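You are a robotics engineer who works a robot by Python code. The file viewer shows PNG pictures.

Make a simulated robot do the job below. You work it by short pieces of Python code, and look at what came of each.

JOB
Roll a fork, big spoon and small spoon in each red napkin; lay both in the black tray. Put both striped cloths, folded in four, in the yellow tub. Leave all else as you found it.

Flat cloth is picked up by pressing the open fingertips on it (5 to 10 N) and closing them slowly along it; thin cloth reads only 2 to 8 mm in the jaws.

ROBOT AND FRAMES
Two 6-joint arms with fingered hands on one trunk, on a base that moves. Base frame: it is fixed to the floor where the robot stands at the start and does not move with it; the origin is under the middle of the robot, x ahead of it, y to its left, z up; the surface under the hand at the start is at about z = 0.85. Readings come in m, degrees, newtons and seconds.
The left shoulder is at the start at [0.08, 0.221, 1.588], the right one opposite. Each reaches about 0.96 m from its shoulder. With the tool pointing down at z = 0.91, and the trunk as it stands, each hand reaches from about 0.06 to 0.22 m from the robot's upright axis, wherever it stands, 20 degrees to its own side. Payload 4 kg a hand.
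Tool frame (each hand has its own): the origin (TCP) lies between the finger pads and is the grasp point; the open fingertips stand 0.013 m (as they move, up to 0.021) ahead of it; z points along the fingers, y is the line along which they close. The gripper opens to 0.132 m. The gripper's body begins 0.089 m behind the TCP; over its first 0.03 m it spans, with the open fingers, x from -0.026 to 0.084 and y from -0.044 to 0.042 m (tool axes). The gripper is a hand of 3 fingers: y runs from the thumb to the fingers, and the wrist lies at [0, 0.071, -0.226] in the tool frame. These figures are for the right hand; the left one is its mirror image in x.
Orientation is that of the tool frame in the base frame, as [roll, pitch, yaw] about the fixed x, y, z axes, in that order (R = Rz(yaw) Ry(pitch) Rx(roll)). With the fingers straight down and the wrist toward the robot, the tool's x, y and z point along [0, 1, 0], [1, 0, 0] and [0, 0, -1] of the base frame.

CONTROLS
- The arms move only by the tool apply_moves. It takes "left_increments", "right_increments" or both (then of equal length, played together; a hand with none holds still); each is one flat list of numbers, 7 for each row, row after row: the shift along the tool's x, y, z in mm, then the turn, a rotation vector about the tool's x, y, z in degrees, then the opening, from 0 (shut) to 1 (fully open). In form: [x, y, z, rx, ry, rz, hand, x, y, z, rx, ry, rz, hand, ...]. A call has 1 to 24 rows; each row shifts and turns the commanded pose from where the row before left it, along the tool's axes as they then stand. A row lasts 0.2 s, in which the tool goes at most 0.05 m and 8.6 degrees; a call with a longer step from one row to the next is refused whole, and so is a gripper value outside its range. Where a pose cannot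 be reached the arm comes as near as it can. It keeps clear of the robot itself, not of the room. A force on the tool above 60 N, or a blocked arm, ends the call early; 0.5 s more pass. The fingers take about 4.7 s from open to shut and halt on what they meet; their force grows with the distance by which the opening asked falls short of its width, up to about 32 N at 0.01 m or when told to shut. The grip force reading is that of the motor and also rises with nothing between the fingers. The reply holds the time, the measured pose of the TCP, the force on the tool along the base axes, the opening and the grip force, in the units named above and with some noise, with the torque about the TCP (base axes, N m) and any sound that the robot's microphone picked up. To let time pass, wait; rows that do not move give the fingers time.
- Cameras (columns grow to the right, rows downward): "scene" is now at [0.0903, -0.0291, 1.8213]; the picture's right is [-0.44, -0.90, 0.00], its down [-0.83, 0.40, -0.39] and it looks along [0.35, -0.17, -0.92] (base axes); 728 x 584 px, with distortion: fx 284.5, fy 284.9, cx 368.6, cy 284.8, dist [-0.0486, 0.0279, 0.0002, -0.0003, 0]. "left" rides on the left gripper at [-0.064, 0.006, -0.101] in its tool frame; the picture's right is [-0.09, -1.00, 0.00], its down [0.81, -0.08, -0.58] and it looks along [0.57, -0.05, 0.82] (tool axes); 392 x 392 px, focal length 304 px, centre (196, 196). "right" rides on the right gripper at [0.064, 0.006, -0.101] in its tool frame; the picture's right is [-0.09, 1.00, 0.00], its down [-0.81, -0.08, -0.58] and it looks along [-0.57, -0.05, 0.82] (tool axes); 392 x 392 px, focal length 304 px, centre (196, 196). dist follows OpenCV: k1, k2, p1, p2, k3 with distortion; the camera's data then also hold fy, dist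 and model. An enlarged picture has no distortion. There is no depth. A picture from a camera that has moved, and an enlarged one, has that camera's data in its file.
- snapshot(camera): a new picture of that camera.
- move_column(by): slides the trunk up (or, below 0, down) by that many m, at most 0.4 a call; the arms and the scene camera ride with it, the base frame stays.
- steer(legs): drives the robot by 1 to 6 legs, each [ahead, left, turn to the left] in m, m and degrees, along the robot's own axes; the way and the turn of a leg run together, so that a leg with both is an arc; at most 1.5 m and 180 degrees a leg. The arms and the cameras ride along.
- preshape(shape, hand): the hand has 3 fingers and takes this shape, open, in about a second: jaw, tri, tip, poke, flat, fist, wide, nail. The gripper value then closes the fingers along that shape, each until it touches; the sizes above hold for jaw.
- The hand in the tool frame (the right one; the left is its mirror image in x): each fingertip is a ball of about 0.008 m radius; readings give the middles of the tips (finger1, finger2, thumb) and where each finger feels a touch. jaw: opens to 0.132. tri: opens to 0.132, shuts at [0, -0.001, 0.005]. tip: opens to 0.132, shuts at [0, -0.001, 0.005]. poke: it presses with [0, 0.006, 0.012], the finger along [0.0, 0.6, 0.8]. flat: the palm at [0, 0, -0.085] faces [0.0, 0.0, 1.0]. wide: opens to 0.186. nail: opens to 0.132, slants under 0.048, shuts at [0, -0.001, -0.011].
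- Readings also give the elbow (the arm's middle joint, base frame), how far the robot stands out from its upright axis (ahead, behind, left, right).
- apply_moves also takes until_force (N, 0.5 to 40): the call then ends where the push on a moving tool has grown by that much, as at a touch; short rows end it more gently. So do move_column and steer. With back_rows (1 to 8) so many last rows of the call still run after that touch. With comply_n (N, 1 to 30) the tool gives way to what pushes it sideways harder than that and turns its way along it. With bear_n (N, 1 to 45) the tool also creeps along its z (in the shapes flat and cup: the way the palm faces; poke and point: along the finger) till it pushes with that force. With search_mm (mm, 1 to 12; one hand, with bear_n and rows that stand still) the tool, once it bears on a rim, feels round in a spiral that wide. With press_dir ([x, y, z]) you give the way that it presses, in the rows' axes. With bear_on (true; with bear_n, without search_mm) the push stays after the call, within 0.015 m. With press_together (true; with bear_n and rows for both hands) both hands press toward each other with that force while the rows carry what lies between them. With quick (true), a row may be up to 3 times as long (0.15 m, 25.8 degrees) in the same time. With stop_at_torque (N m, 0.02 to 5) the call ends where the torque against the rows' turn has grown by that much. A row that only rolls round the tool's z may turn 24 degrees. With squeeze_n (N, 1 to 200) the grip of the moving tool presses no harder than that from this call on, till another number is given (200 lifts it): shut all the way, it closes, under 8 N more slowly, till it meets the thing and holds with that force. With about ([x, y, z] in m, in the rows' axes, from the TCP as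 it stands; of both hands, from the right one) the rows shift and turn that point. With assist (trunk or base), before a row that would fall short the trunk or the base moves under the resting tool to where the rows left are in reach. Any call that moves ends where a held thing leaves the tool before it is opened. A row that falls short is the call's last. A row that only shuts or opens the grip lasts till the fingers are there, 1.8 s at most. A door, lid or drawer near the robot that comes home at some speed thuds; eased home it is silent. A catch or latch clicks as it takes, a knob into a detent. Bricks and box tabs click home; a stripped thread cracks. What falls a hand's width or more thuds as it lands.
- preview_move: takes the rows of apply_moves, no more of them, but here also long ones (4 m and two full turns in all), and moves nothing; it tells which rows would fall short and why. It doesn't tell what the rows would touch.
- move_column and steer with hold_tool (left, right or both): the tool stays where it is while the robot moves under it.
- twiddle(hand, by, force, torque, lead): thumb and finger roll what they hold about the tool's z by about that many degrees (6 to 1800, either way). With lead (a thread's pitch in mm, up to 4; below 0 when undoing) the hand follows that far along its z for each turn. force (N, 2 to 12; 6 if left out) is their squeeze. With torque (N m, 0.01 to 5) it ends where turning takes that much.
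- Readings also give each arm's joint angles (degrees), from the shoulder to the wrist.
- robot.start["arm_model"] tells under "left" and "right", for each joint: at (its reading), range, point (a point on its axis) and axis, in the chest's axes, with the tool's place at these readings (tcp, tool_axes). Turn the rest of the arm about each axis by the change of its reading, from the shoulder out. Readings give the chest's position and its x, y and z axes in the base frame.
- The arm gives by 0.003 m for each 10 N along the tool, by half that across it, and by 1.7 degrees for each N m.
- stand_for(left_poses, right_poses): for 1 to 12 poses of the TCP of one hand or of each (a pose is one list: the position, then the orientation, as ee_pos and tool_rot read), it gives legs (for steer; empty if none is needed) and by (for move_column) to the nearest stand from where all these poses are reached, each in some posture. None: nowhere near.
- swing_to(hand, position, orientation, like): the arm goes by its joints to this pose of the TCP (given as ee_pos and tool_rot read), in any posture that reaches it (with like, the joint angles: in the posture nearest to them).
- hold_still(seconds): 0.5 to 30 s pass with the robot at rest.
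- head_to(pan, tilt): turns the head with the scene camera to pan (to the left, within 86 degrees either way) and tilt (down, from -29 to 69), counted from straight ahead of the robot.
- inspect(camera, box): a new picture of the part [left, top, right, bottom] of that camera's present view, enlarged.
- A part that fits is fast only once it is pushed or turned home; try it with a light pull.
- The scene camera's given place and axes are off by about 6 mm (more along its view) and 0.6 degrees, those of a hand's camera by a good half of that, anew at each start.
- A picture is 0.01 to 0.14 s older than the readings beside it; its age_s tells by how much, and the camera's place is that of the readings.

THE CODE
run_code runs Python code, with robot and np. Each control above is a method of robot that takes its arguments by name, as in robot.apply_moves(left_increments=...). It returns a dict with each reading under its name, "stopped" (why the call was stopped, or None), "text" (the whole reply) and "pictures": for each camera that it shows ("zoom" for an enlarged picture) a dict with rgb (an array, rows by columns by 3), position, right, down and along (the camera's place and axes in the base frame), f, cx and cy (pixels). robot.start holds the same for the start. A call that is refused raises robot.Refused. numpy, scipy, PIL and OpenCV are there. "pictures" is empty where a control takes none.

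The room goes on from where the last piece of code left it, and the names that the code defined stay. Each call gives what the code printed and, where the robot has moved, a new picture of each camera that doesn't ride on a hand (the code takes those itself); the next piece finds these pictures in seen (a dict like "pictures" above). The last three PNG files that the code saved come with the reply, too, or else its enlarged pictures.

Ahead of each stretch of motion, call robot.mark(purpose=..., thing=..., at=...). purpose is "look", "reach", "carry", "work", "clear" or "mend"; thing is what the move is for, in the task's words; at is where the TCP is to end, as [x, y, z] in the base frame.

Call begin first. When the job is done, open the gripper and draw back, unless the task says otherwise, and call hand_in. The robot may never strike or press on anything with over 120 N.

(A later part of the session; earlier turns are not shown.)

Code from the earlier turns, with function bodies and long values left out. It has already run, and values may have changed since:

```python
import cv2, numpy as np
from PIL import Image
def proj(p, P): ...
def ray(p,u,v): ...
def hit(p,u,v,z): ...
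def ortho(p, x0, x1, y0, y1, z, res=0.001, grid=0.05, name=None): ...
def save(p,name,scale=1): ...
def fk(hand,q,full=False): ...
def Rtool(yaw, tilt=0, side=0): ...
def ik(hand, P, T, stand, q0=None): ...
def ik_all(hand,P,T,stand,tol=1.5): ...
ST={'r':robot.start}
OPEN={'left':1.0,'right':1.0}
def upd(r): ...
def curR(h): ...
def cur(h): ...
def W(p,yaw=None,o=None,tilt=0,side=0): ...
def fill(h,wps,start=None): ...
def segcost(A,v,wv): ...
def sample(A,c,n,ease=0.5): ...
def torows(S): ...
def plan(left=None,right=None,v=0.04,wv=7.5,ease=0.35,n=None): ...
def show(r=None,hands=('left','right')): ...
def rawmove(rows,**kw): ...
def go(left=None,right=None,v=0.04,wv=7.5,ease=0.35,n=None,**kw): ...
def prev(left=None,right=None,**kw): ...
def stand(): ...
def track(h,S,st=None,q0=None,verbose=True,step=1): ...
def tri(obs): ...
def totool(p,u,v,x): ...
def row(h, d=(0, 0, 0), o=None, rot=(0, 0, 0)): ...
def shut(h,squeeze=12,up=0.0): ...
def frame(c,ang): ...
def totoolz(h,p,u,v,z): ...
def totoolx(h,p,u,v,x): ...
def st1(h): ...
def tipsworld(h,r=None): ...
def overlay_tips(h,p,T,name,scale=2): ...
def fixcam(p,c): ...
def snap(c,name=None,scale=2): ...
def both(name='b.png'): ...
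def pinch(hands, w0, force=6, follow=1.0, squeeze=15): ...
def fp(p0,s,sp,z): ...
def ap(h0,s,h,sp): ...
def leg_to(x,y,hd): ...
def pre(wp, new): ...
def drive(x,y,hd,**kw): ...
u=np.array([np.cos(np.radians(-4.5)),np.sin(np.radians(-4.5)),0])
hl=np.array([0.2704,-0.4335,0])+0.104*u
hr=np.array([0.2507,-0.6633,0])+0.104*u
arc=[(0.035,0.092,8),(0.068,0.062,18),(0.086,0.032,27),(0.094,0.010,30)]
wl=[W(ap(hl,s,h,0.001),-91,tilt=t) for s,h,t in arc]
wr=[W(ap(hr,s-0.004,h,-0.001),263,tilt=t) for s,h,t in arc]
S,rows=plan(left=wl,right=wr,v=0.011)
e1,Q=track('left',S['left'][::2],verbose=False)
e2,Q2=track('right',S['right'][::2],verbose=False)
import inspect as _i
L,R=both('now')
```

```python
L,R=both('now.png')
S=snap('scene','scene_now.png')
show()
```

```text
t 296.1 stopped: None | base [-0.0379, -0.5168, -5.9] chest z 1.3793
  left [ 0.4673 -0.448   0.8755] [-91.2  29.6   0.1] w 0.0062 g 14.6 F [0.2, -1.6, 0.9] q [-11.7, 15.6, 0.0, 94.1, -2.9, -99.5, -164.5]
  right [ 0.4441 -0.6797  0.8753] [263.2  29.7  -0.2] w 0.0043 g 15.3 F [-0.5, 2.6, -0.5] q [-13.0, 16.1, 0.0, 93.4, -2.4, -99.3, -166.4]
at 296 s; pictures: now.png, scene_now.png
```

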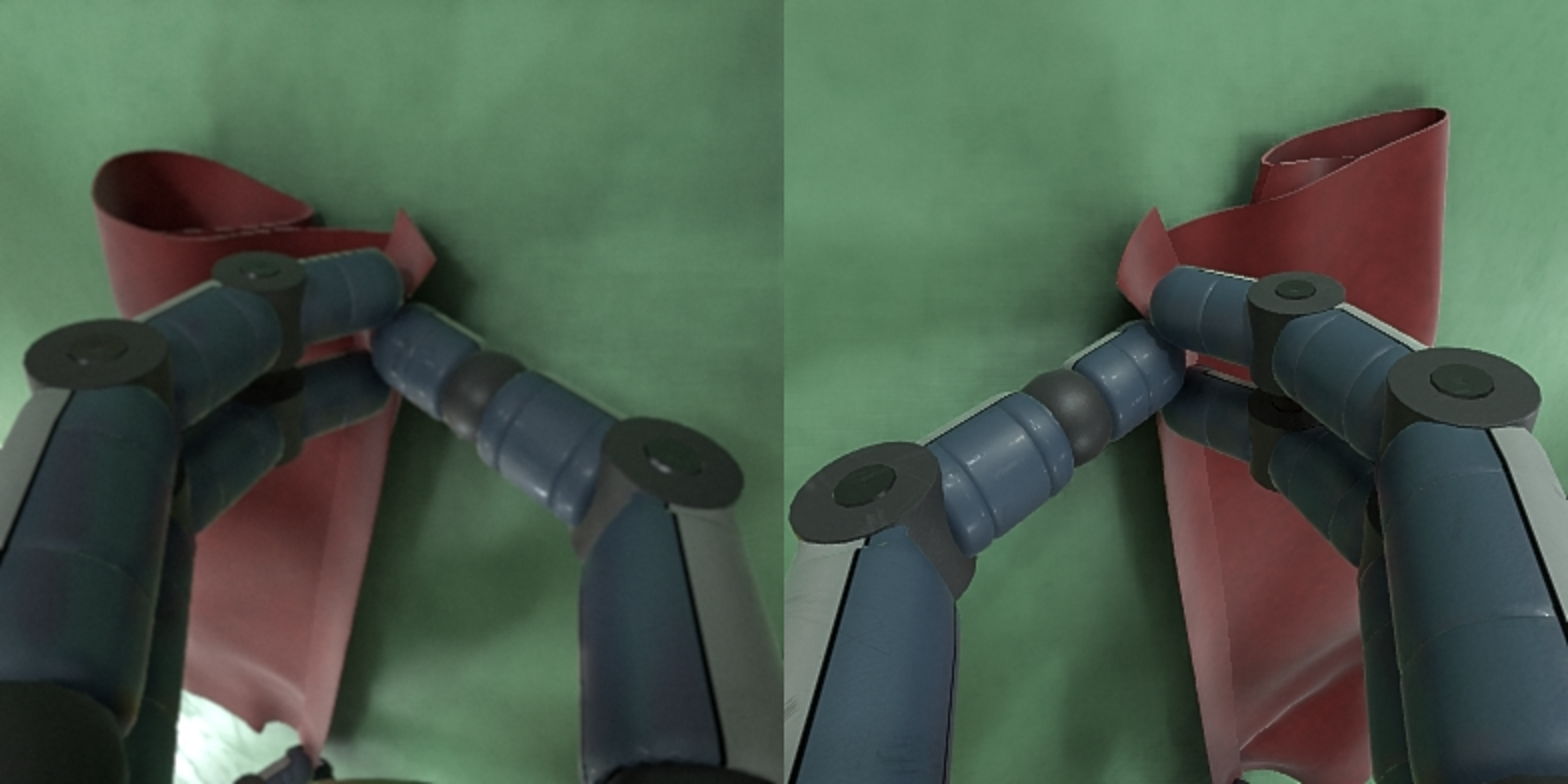

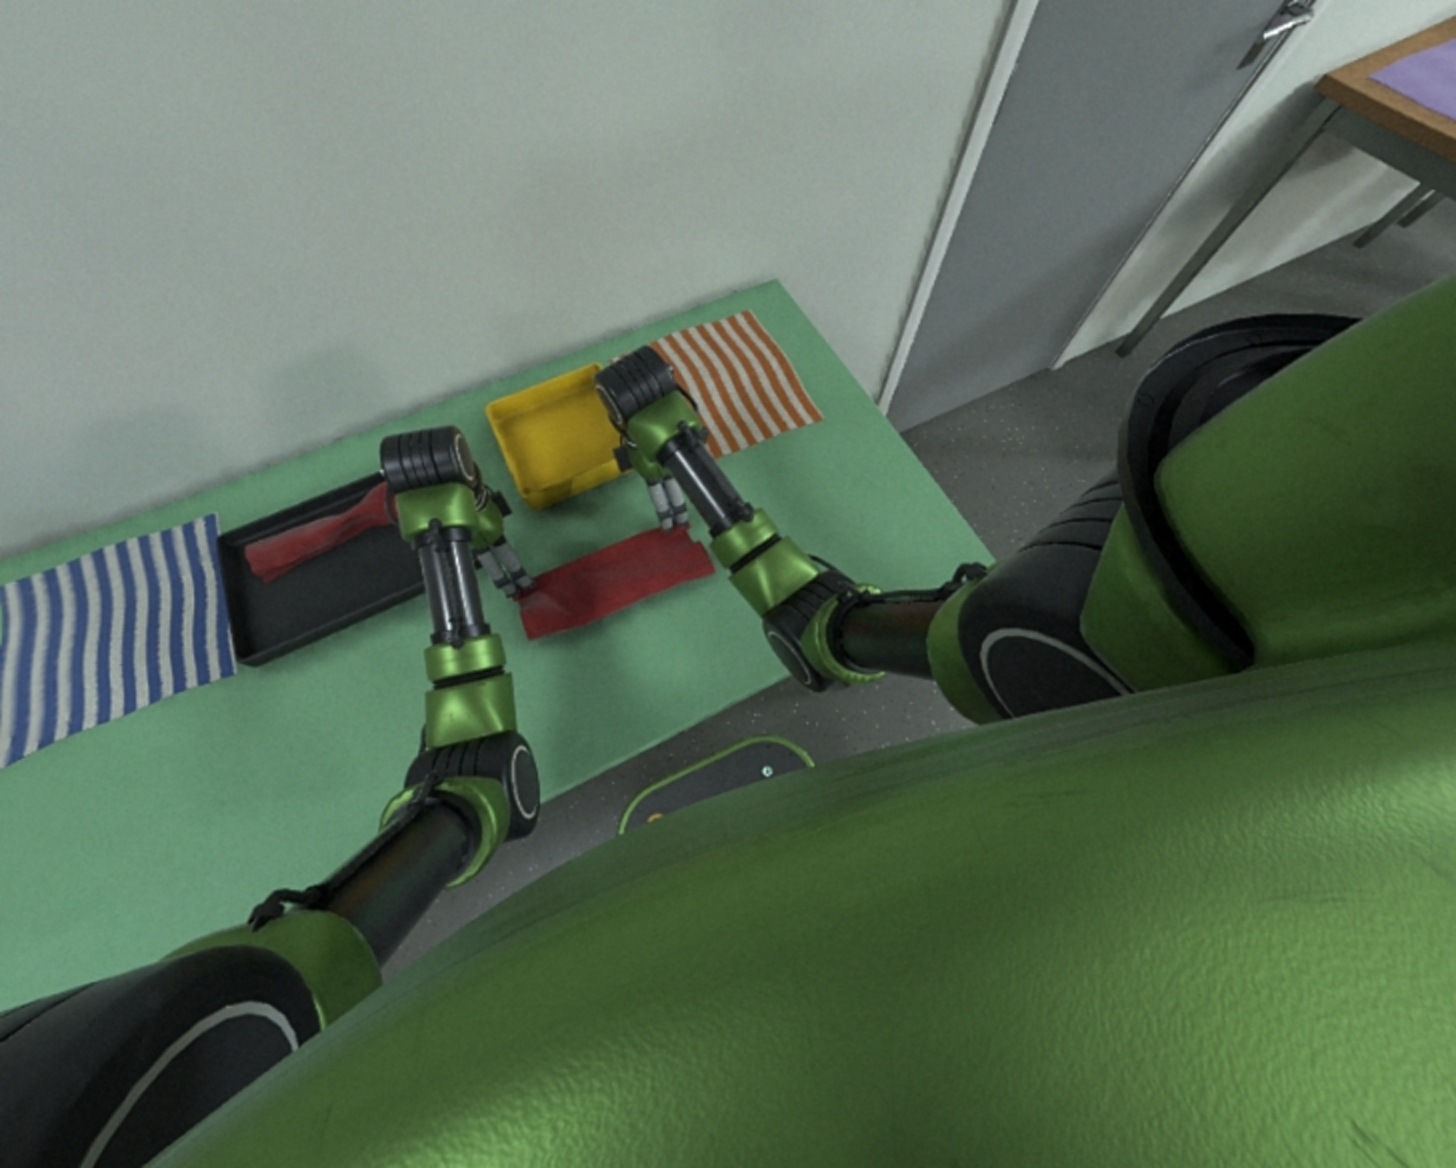

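```python
robot.mark(purpose='clear',thing='red napkin',at=[0.444,-0.68,0.93])
rows={h:np.array([row(h,(0,0,0.003),o=0.08),row(h,(0,0,0.003),o=0.15),row(h,o=0.15)]) for h in ('left','right')}
r=rawmove(rows); show()
L,R=both('now.png')
```

```text
t 297.2 stopped: None | base [-0.0379, -0.5168, -5.9] chest z 1.3793
  left [ 0.4676 -0.4473  0.8819] [-91.2  29.5   0. ] w 0.0205 g 0.1 F [0.7, 0.3, 0.2] q [-11.6, 15.9, 0.0, 94.9, -2.9, -100.5, -164.7]
  right [ 0.4442 -0.6797  0.8813] [263.2  29.6  -0.1] w 0.0201 g 0.0 F [-0.6, 0.1, -1.4] q [-13.1, 16.3, 0.0, 94.2, -2.5, -100.2, -166.4]
at 298 s; pictures: scene, now.png
```

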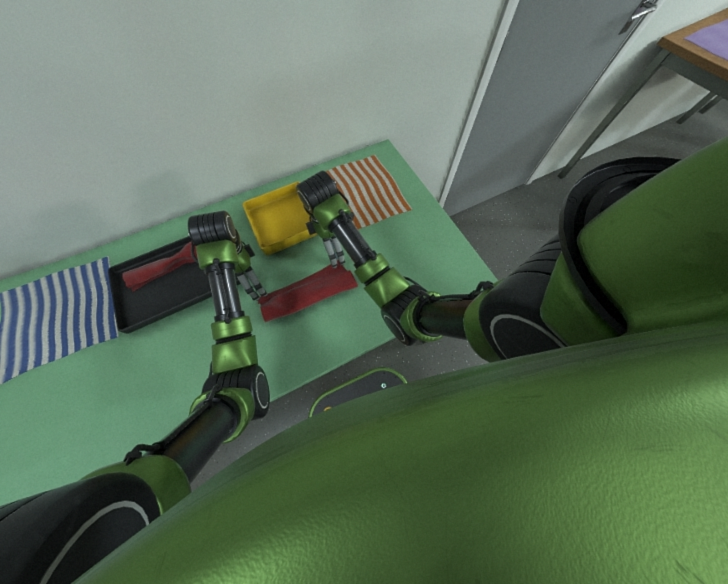

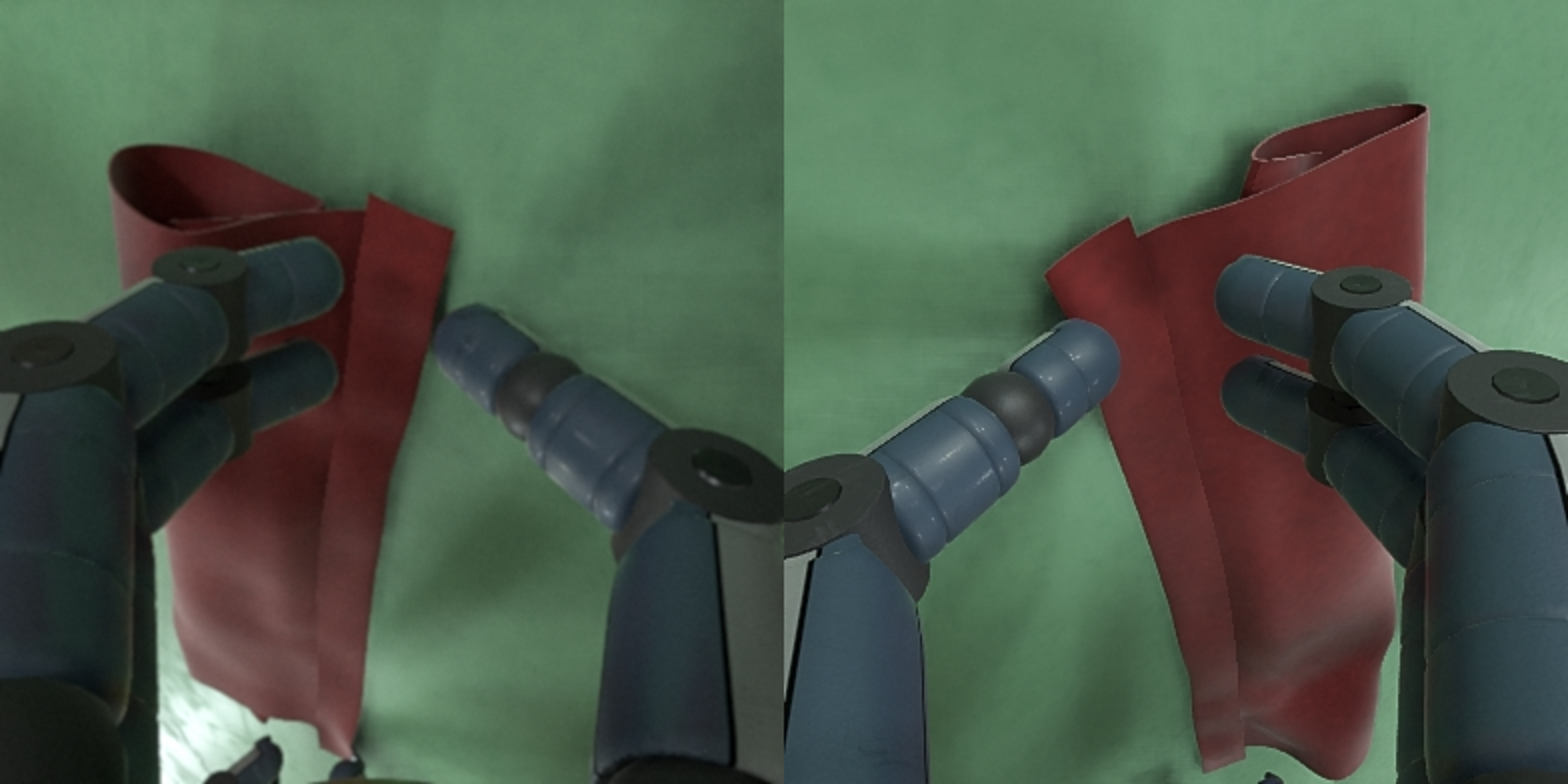

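```python
wl=[W((0.474,-0.445,0.915),-91,0.17,20),W((0.49,-0.36,0.97),-89,0.18,0)]
wr=[W((0.448,-0.675,0.915),263,0.2,20),W((0.415,-0.60,0.928),263,0.32,6),W((0.397,-0.556,0.908),263,0.38,0)]
Ss,rows=plan(wl,wr,v=0.025,wv=5)
for h in Ss:
    w_,Q=track(h,Ss[h],verbose=False); print(h,w_,Q.min(0).round(),Q.max(0).round())
robot.mark(purpose='reach',thing='rolled red napkin',at=[0.397,-0.556,0.908])
r=rawmove(rows); show()
L,R=both('now.png')
im=ortho(R,0.32,0.50,-0.74,-0.40,0.8535,res=0.0004,grid=0.02)
im2=ortho(R,0.32,0.50,-0.74,-0.40,0.868,res=0.0004,grid=0.02)
Image.fromarray(np.vstack([im,im2])).save('o.png')
```

```text
left 8.018719536371591e-10 [ -12.    5.    0.   94.   -8. -100. -172.] [  -3.   16.    0.  124.   -3.  -90. -165.]
right 6.271442420409879e-12 [ -39.    1.    0.   93.  -24. -100. -166.] [ -13.   16.    0.  118.   -2.  -86. -145.]
t 300.3 stopped: None | base [-0.0379, -0.5168, -5.9] chest z 1.3793
  left [ 0.4899 -0.36    0.9695] [-88.9   0.2  -0. ] w 0.0239 g 0.1 F [0.0, -0.7, 0.3] q [-3.0, 4.9, 0.0, 124.4, -6.3, -89.8, -172.4]
  right [ 0.3973 -0.556   0.9081] [262.6   0.3   0.2] w 0.049 g 0.0 F [-0.3, -0.6, 0.3] q [-38.8, 1.4, 0.0, 117.0, -24.7, -86.5, -145.2]
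at 300 s; pictures: scene, now.png, o.png
```

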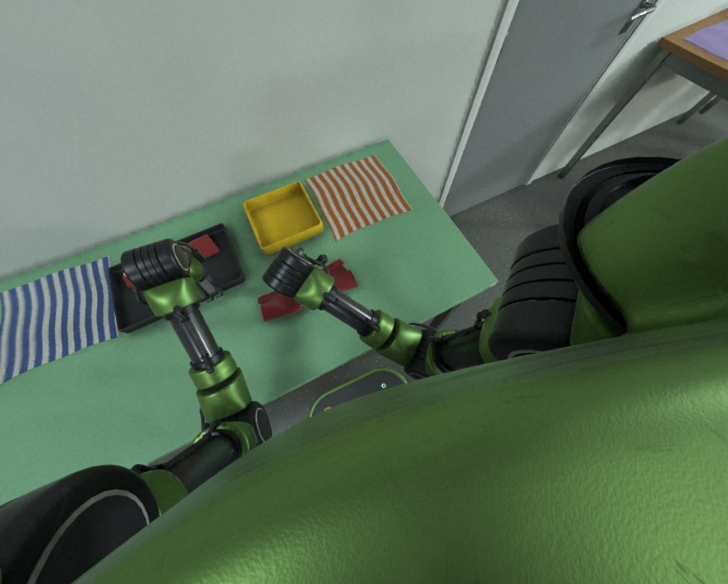

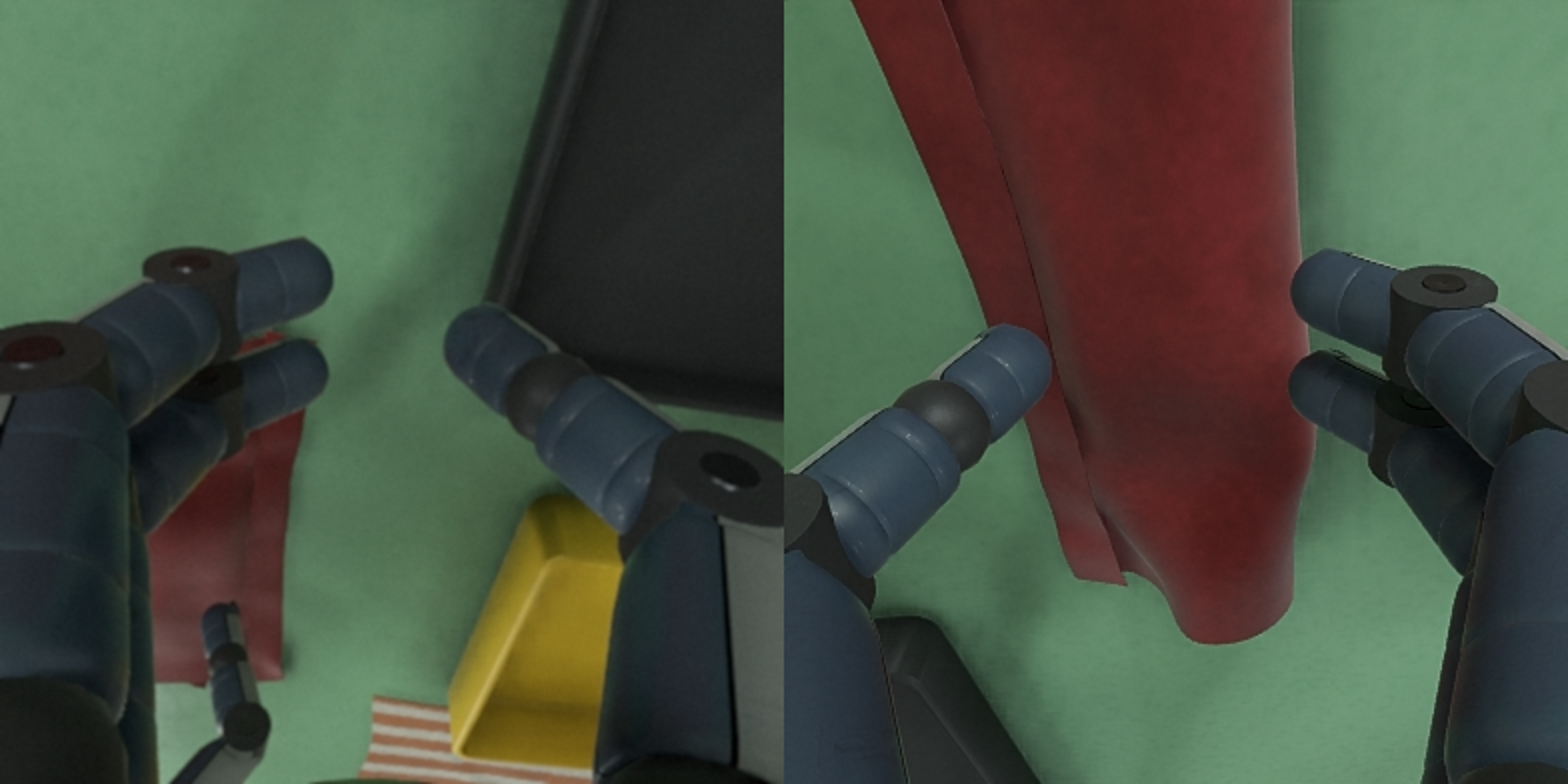

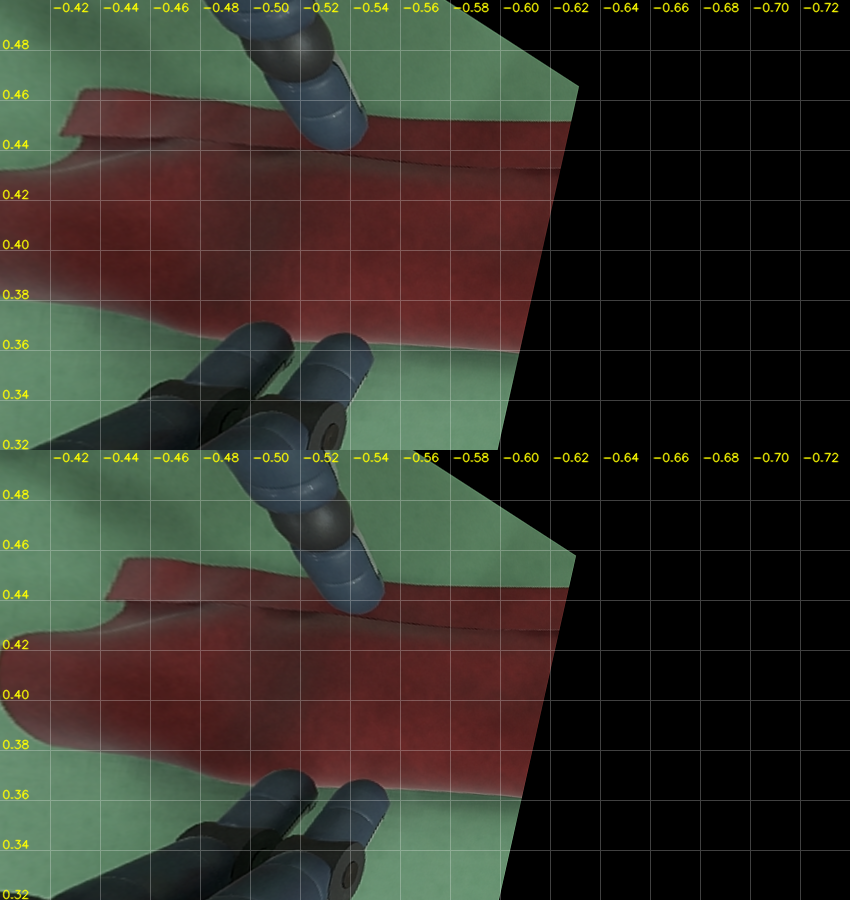

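```python
print(ST['r']['right_fingertips'])
robot.mark(purpose='reach',thing='rolled red napkin',at=[0.3935,-0.555,0.870])
r=go(right=[W((0.3935,-0.555,0.89),264,0.46),W((0.3935,-0.555,0.870),264,0.46)],v=0.007,until_force=4); show(hands=('right',)); st1('right')
R=snap('right','r0.png')
```

```text
[[0.012, 0.0338, 0.005], [-0.0117, 0.0318, 0.0058], [0.0003, -0.0342, 0.004]]
t 302.4 stopped: None | base [-0.0379, -0.5168, -5.9] chest z 1.3793
  right [ 0.394  -0.5552  0.8702] [264.   -0.2  -0. ] w 0.0598 g 0.1 F [-0.5, -0.1, 0.2] q [-39.1, -1.3, 0.0, 113.2, -24.6, -79.7, -143.3]
[0.394, -0.5552, 0.8702] w 0.0598 g 0.1 F [-0.5, -0.1, 0.2] touch None tips [[0.012, 0.0386, 0.0045], [-0.0122, 0.0379, 0.006], [0.0006, -0.0387, 0.0038]]
at 303 s; pictures: scene, r0.png
```

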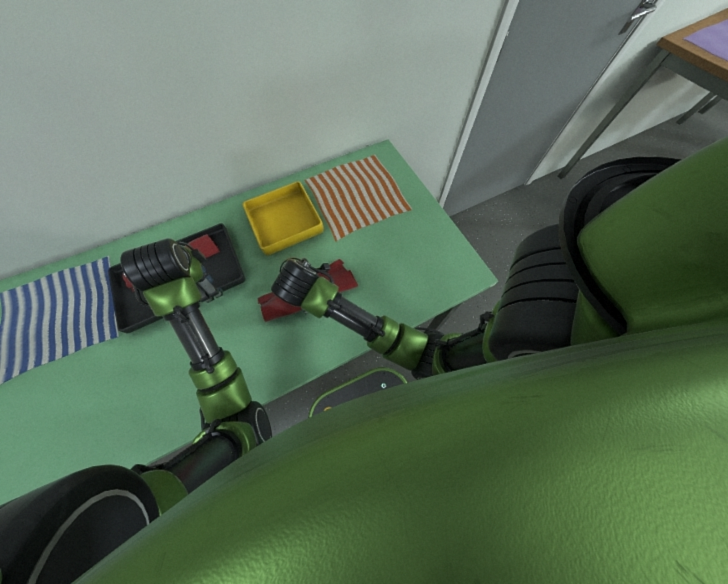

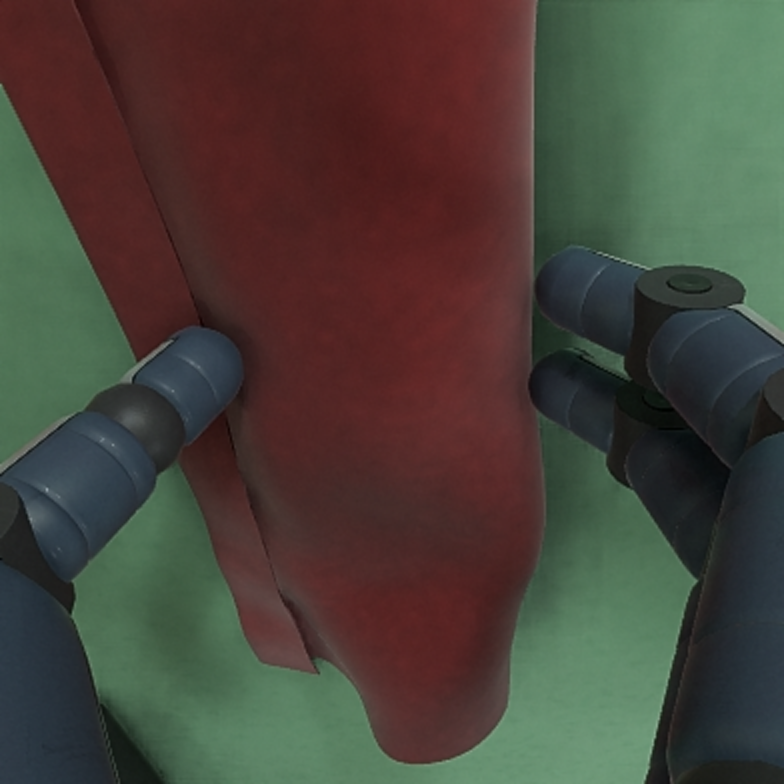

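```python
robot.mark(purpose='reach',thing='rolled red napkin',at=[0.394,-0.555,0.868])
rows=np.array([row('right',(0,0,-0.0018)),row('right',o=0),row('right',o=0)])
r=rawmove({'right':rows},squeeze_n=12); st1('right')
R=snap('right','r0.png')
```

```text
[0.394, -0.5546, 0.8684] w 0.0003 g 11.8 F [0.2, -0.1, 1.1] touch None tips [[0.0121, 0.0024, 0.005], [-0.0124, 0.0018, 0.0046], [0.0, -0.0142, 0.0029]]
at 306 s; pictures: scene, r0.png
```

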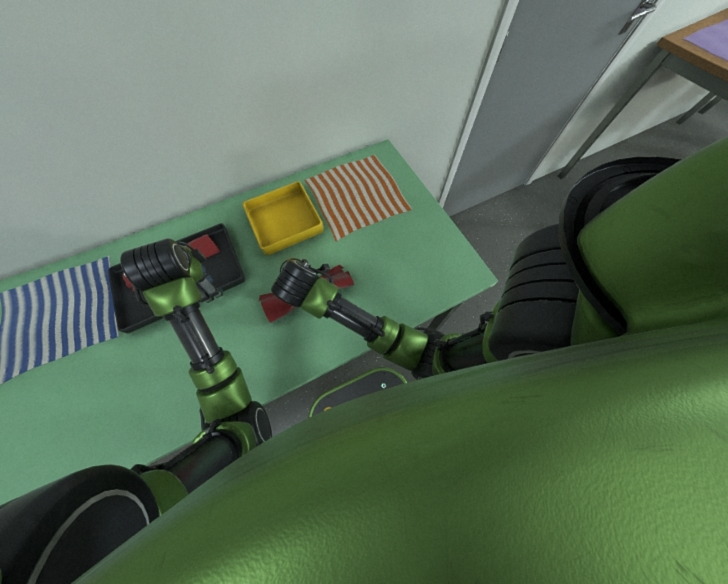

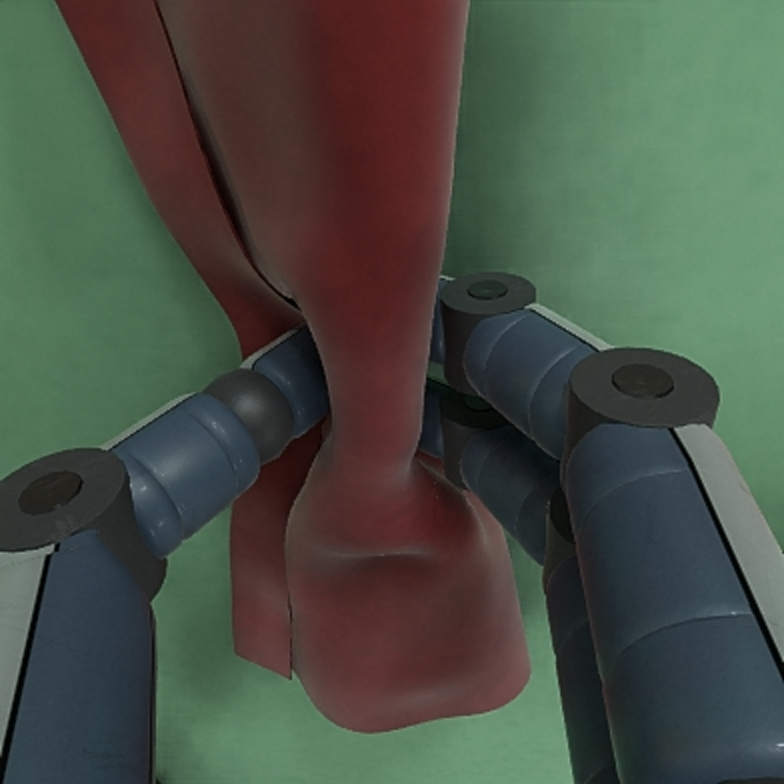

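```python
robot.mark(purpose='carry',thing='rolled red napkin',at=[0.394,-0.555,0.89])
r=go(right=[W((0.394,-0.555,0.89),264,0)],v=0.003,squeeze_n=16); st1('right')
print(r['text'][-600:])
L,R=both('now.png')
S=snap('scene')
z=robot.inspect(camera='scene',box=[230,220,390,350])['pictures']['zoom']; save(z,'z.png',1)
```

```text
[0.3935, -0.5553, 0.8895] w 0.0003 g 15.6 F [-0.5, 0.1, -1.5] touch None tips [[0.011, 0.0014, 0.004], [-0.0126, 0.0009, 0.005], [-0.0004, -0.0127, 0.003]]
.0003
right_grasp_force: 15.6
right_shape: jaw
right_fingertips: [[0.011, 0.0014, 0.004], [-0.0126, 0.0009, 0.005], [-0.0004, -0.0127, 0.003]]
right_joint angles: [-38.9, -0.3, 0.0, 115.6, -23.9, -83.0, -144.8]
right_elbow: [0.05, -0.727, 1.004]
right joints allow a turn about the tool's z of: [60.0, -20.0]
trunk travel left (down, up): [-0.632, 0.208]
robot x, y, heading: [-0.0379, -0.5168, -5.9]
stands out: [0.57, 0.29, 0.3, 0.32]
chest position: [-0.0354, -0.5188, 1.3793]
chest axes: [[0.9951, -0.0992, -0.0019], [0.0992, 0.9951, -0.0004], [0.0019, 0.0002, 1.0]]
head pan, tilt: [-25.9, 66.6]
at 308 s; pictures: scene, now.png, z.png
```

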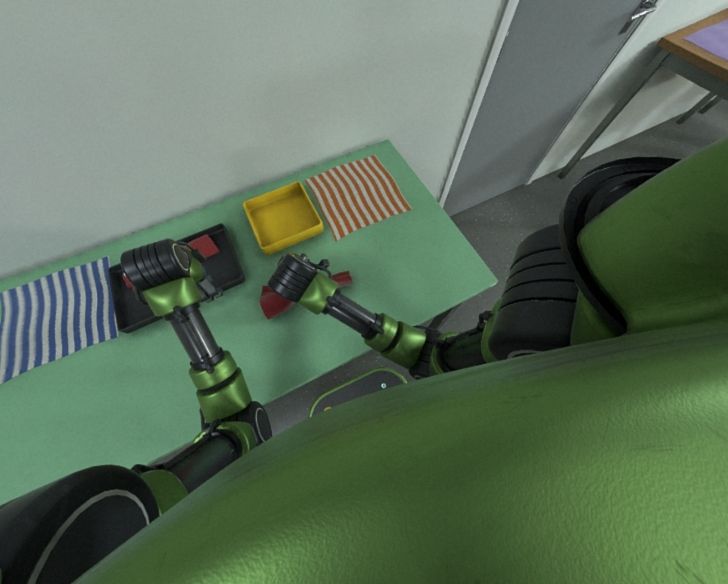

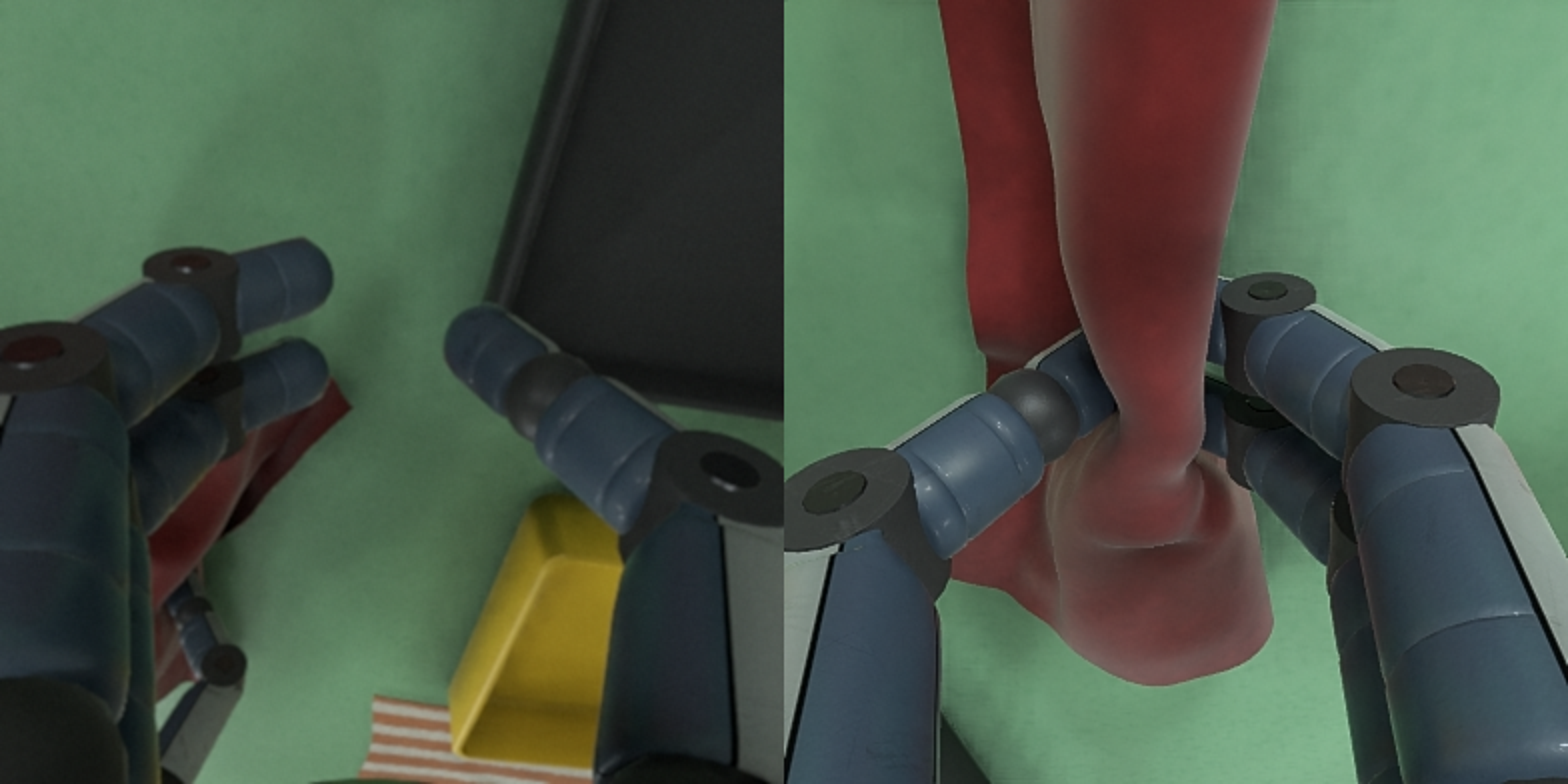

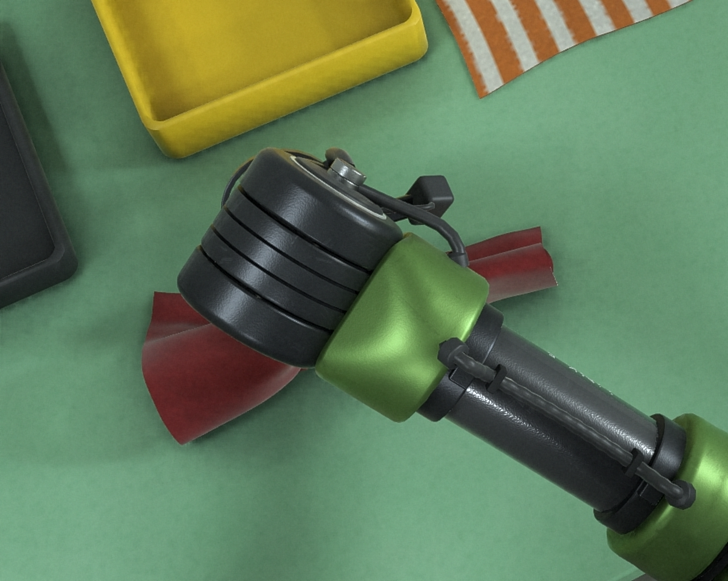

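```python
robot.mark(purpose='carry',thing='rolled red napkin',at=[0.42,-0.555,0.95])
r=go(right=[W((0.397,-0.555,0.92),264,0),W((0.42,-0.555,0.95),264,0)],v=0.008); st1('right')
L,R=both('now.png')
z=robot.inspect(camera='scene',box=[230,220,390,350])['pictures']['zoom']; save(z,'z.png',1)
```

```text
[0.4207, -0.5547, 0.9505] w 0.0003 g 16.3 F [-0.5, -0.4, -1.0] touch None tips [[0.011, 0.0014, 0.004], [-0.0126, 0.0009, 0.005], [-0.0004, -0.0127, 0.003]]
at 311 s; pictures: scene, now.png, z.png
```

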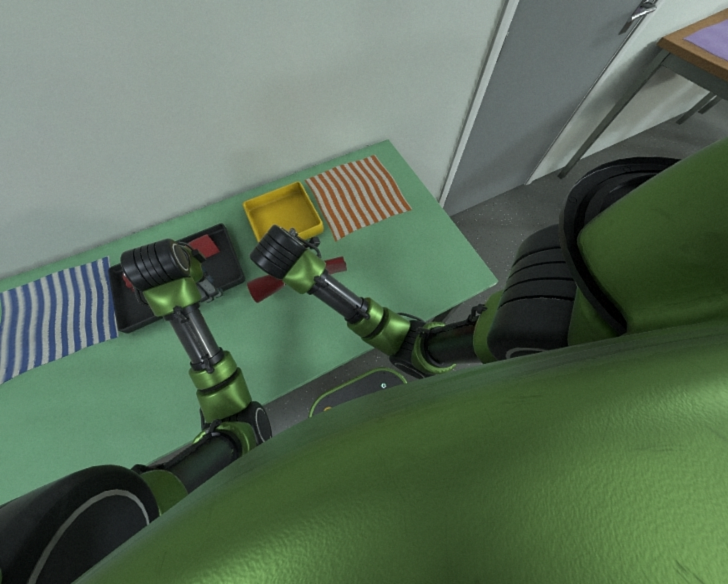

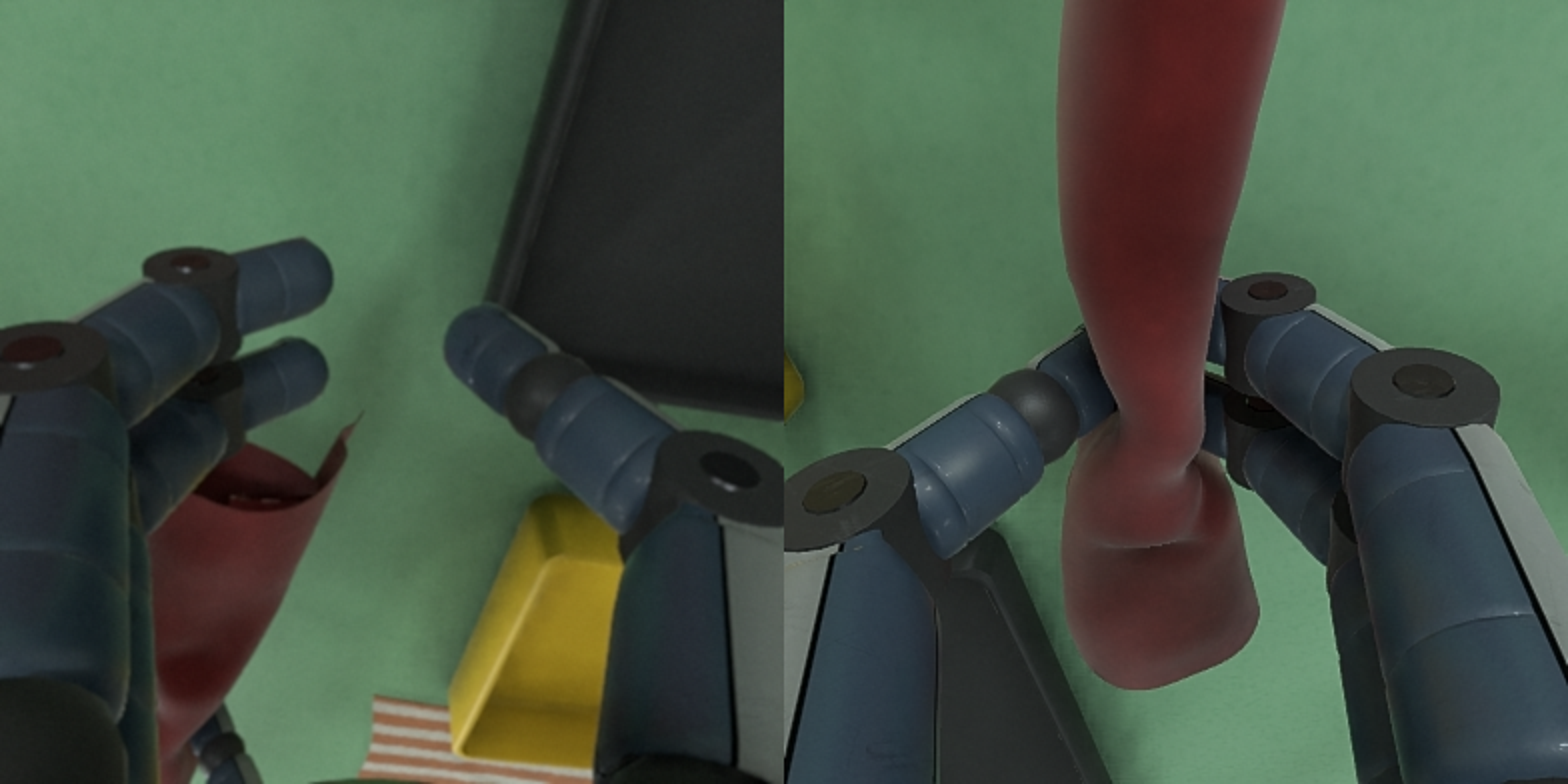

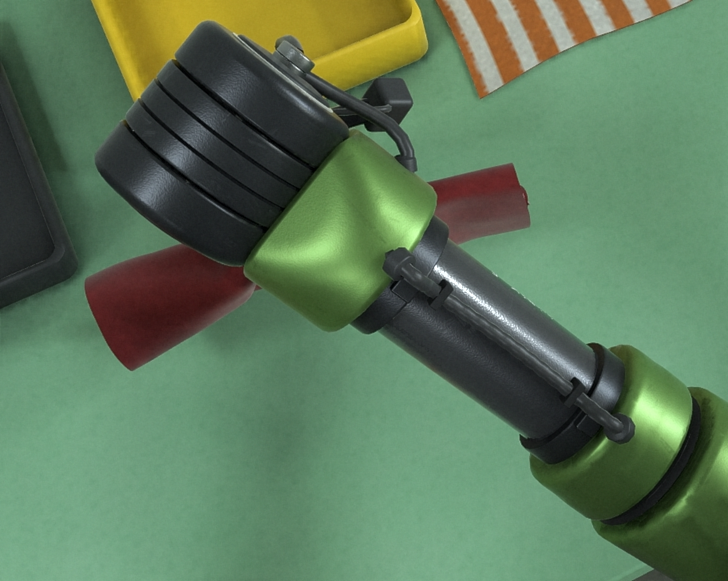

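```python
S_tub1=S
Z_tub1=fixcam(robot.inspect(camera='scene',box=[230,140,420,270])['pictures']['zoom'],'scene')
robot.mark(purpose='carry',thing='rolled red napkin',at=[0.46,-0.25,0.95])
r=drive(0.0,-0.215,-5.0)
L,R=both('now.png')
S=snap('scene')
Z=fixcam(robot.inspect(camera='scene',box=[190,160,390,330])['pictures']['zoom'],'scene'); save(Z,'z.png',1)
```

```text
t 321.9 stopped: None | base [-0.0034, -0.2159, -4.8] chest z 1.3793
  left [ 0.5239 -0.052   0.9699] [-88.    0.2  -0. ] w 0.0239 g 0.1 F [0.3, 0.0, 0.5] q [-3.1, 4.9, 0.0, 124.5, -6.3, -89.9, -172.4]
  right [ 0.4579 -0.2475  0.9504] [265.   -0.1   0.1] w 0.0003 g 15.7 F [-0.2, -0.4, -0.9] q [-37.0, 6.8, 0.0, 118.3, -23.0, -91.1, -150.3]
at 322 s; pictures: scene, now.png, z.png
```

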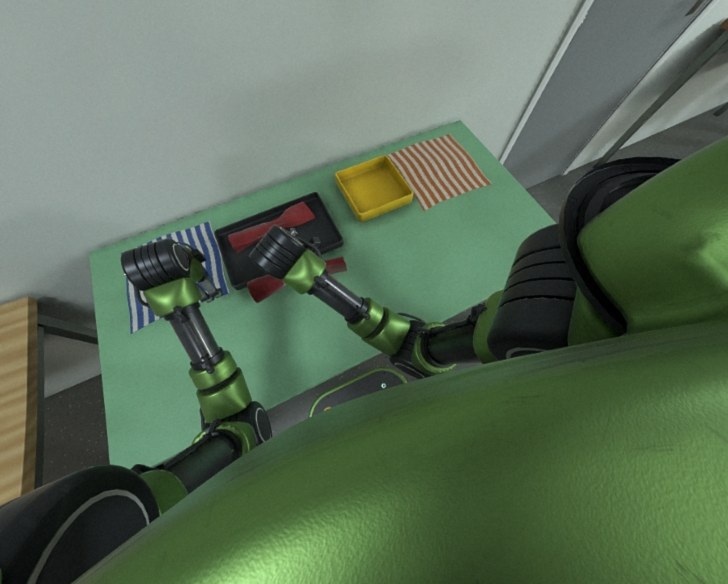

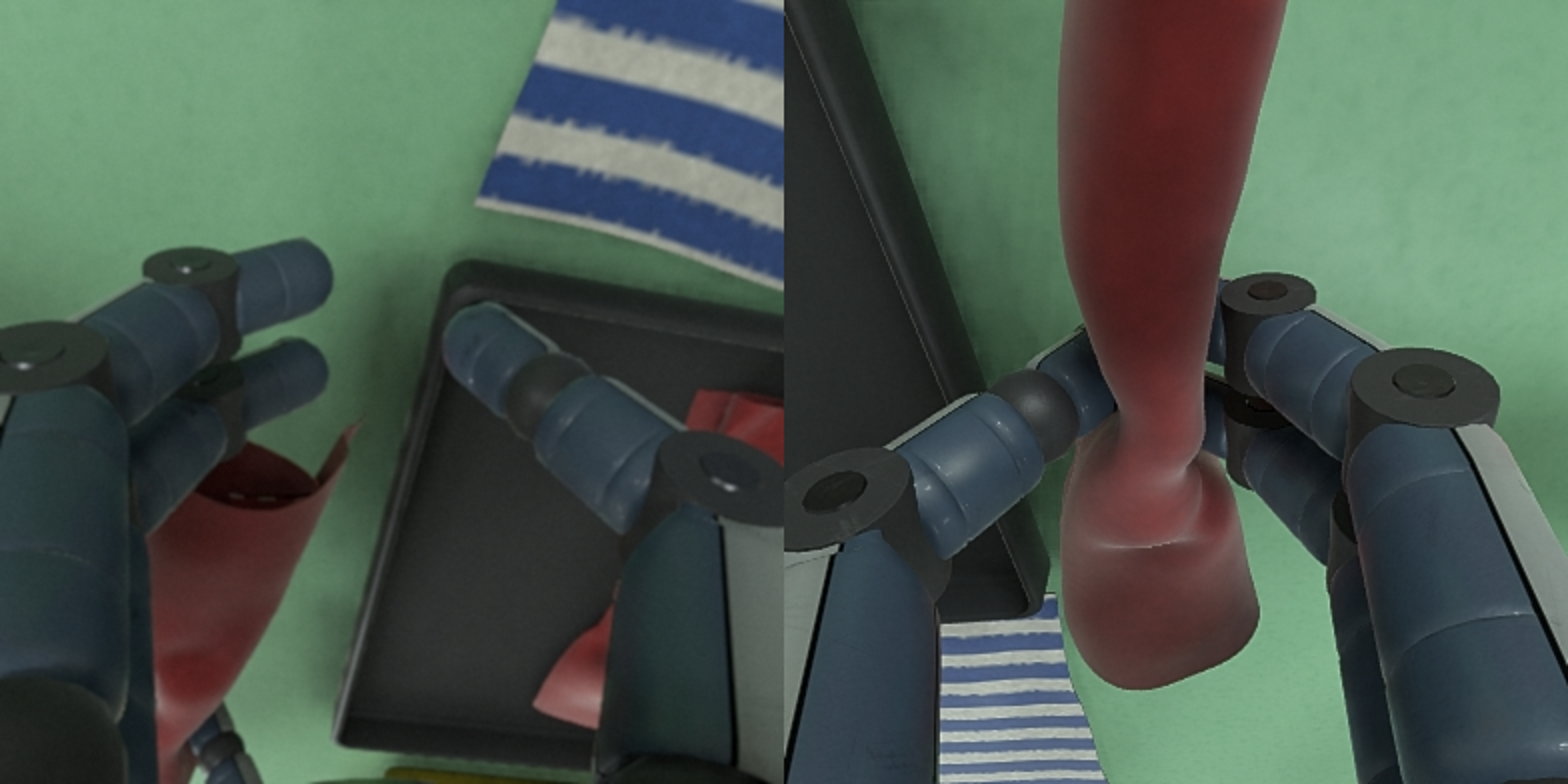

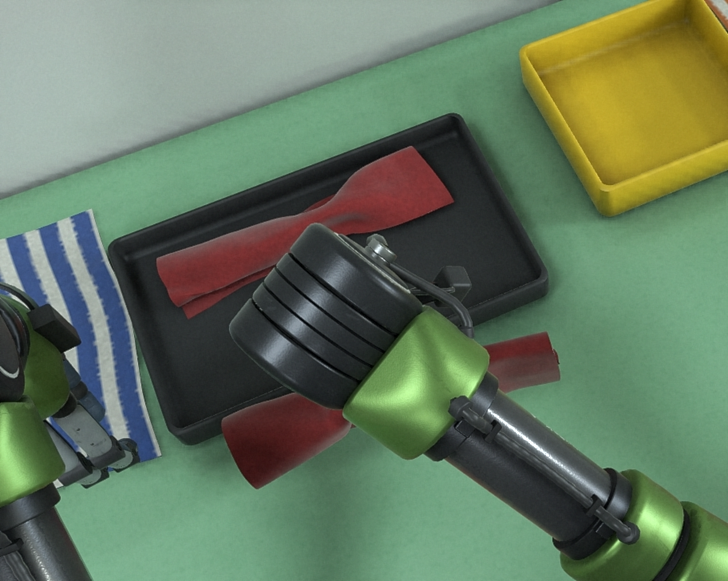

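```python
im=ortho(Z,0.40,0.80,-0.48,0.0,0.862,res=0.0006,grid=0.05)
im2=ortho(Z,0.40,0.80,-0.48,0.0,0.95,res=0.0006,grid=0.05)
Image.fromarray(np.hstack([im,im2])).save('o.png')
Z_tub2=fixcam(robot.inspect(camera='scene',box=[320,110,510,240])['pictures']['zoom'],'scene')
Image.fromarray(np.hstack([Z_tub1['rgb'],Z_tub2['rgb']])).save('t.png'); print(Z_tub1['rgb'].shape,Z_tub2['rgb'].shape)
# tail corner seen by the left camera
for z in (0.89,0.90,0.91,0.92): print(z,hit(L,362/2,414/2,z).round(3))
```

```text
(581, 728, 3) (581, 728, 3)
0.89 [ 0.523 -0.128  0.89 ]
0.9 [ 0.522 -0.121  0.9  ]
0.91 [ 0.522 -0.113  0.91 ]
0.92 [ 0.522 -0.106  0.92 ]
at 322 s; pictures: o.png, t.png
```

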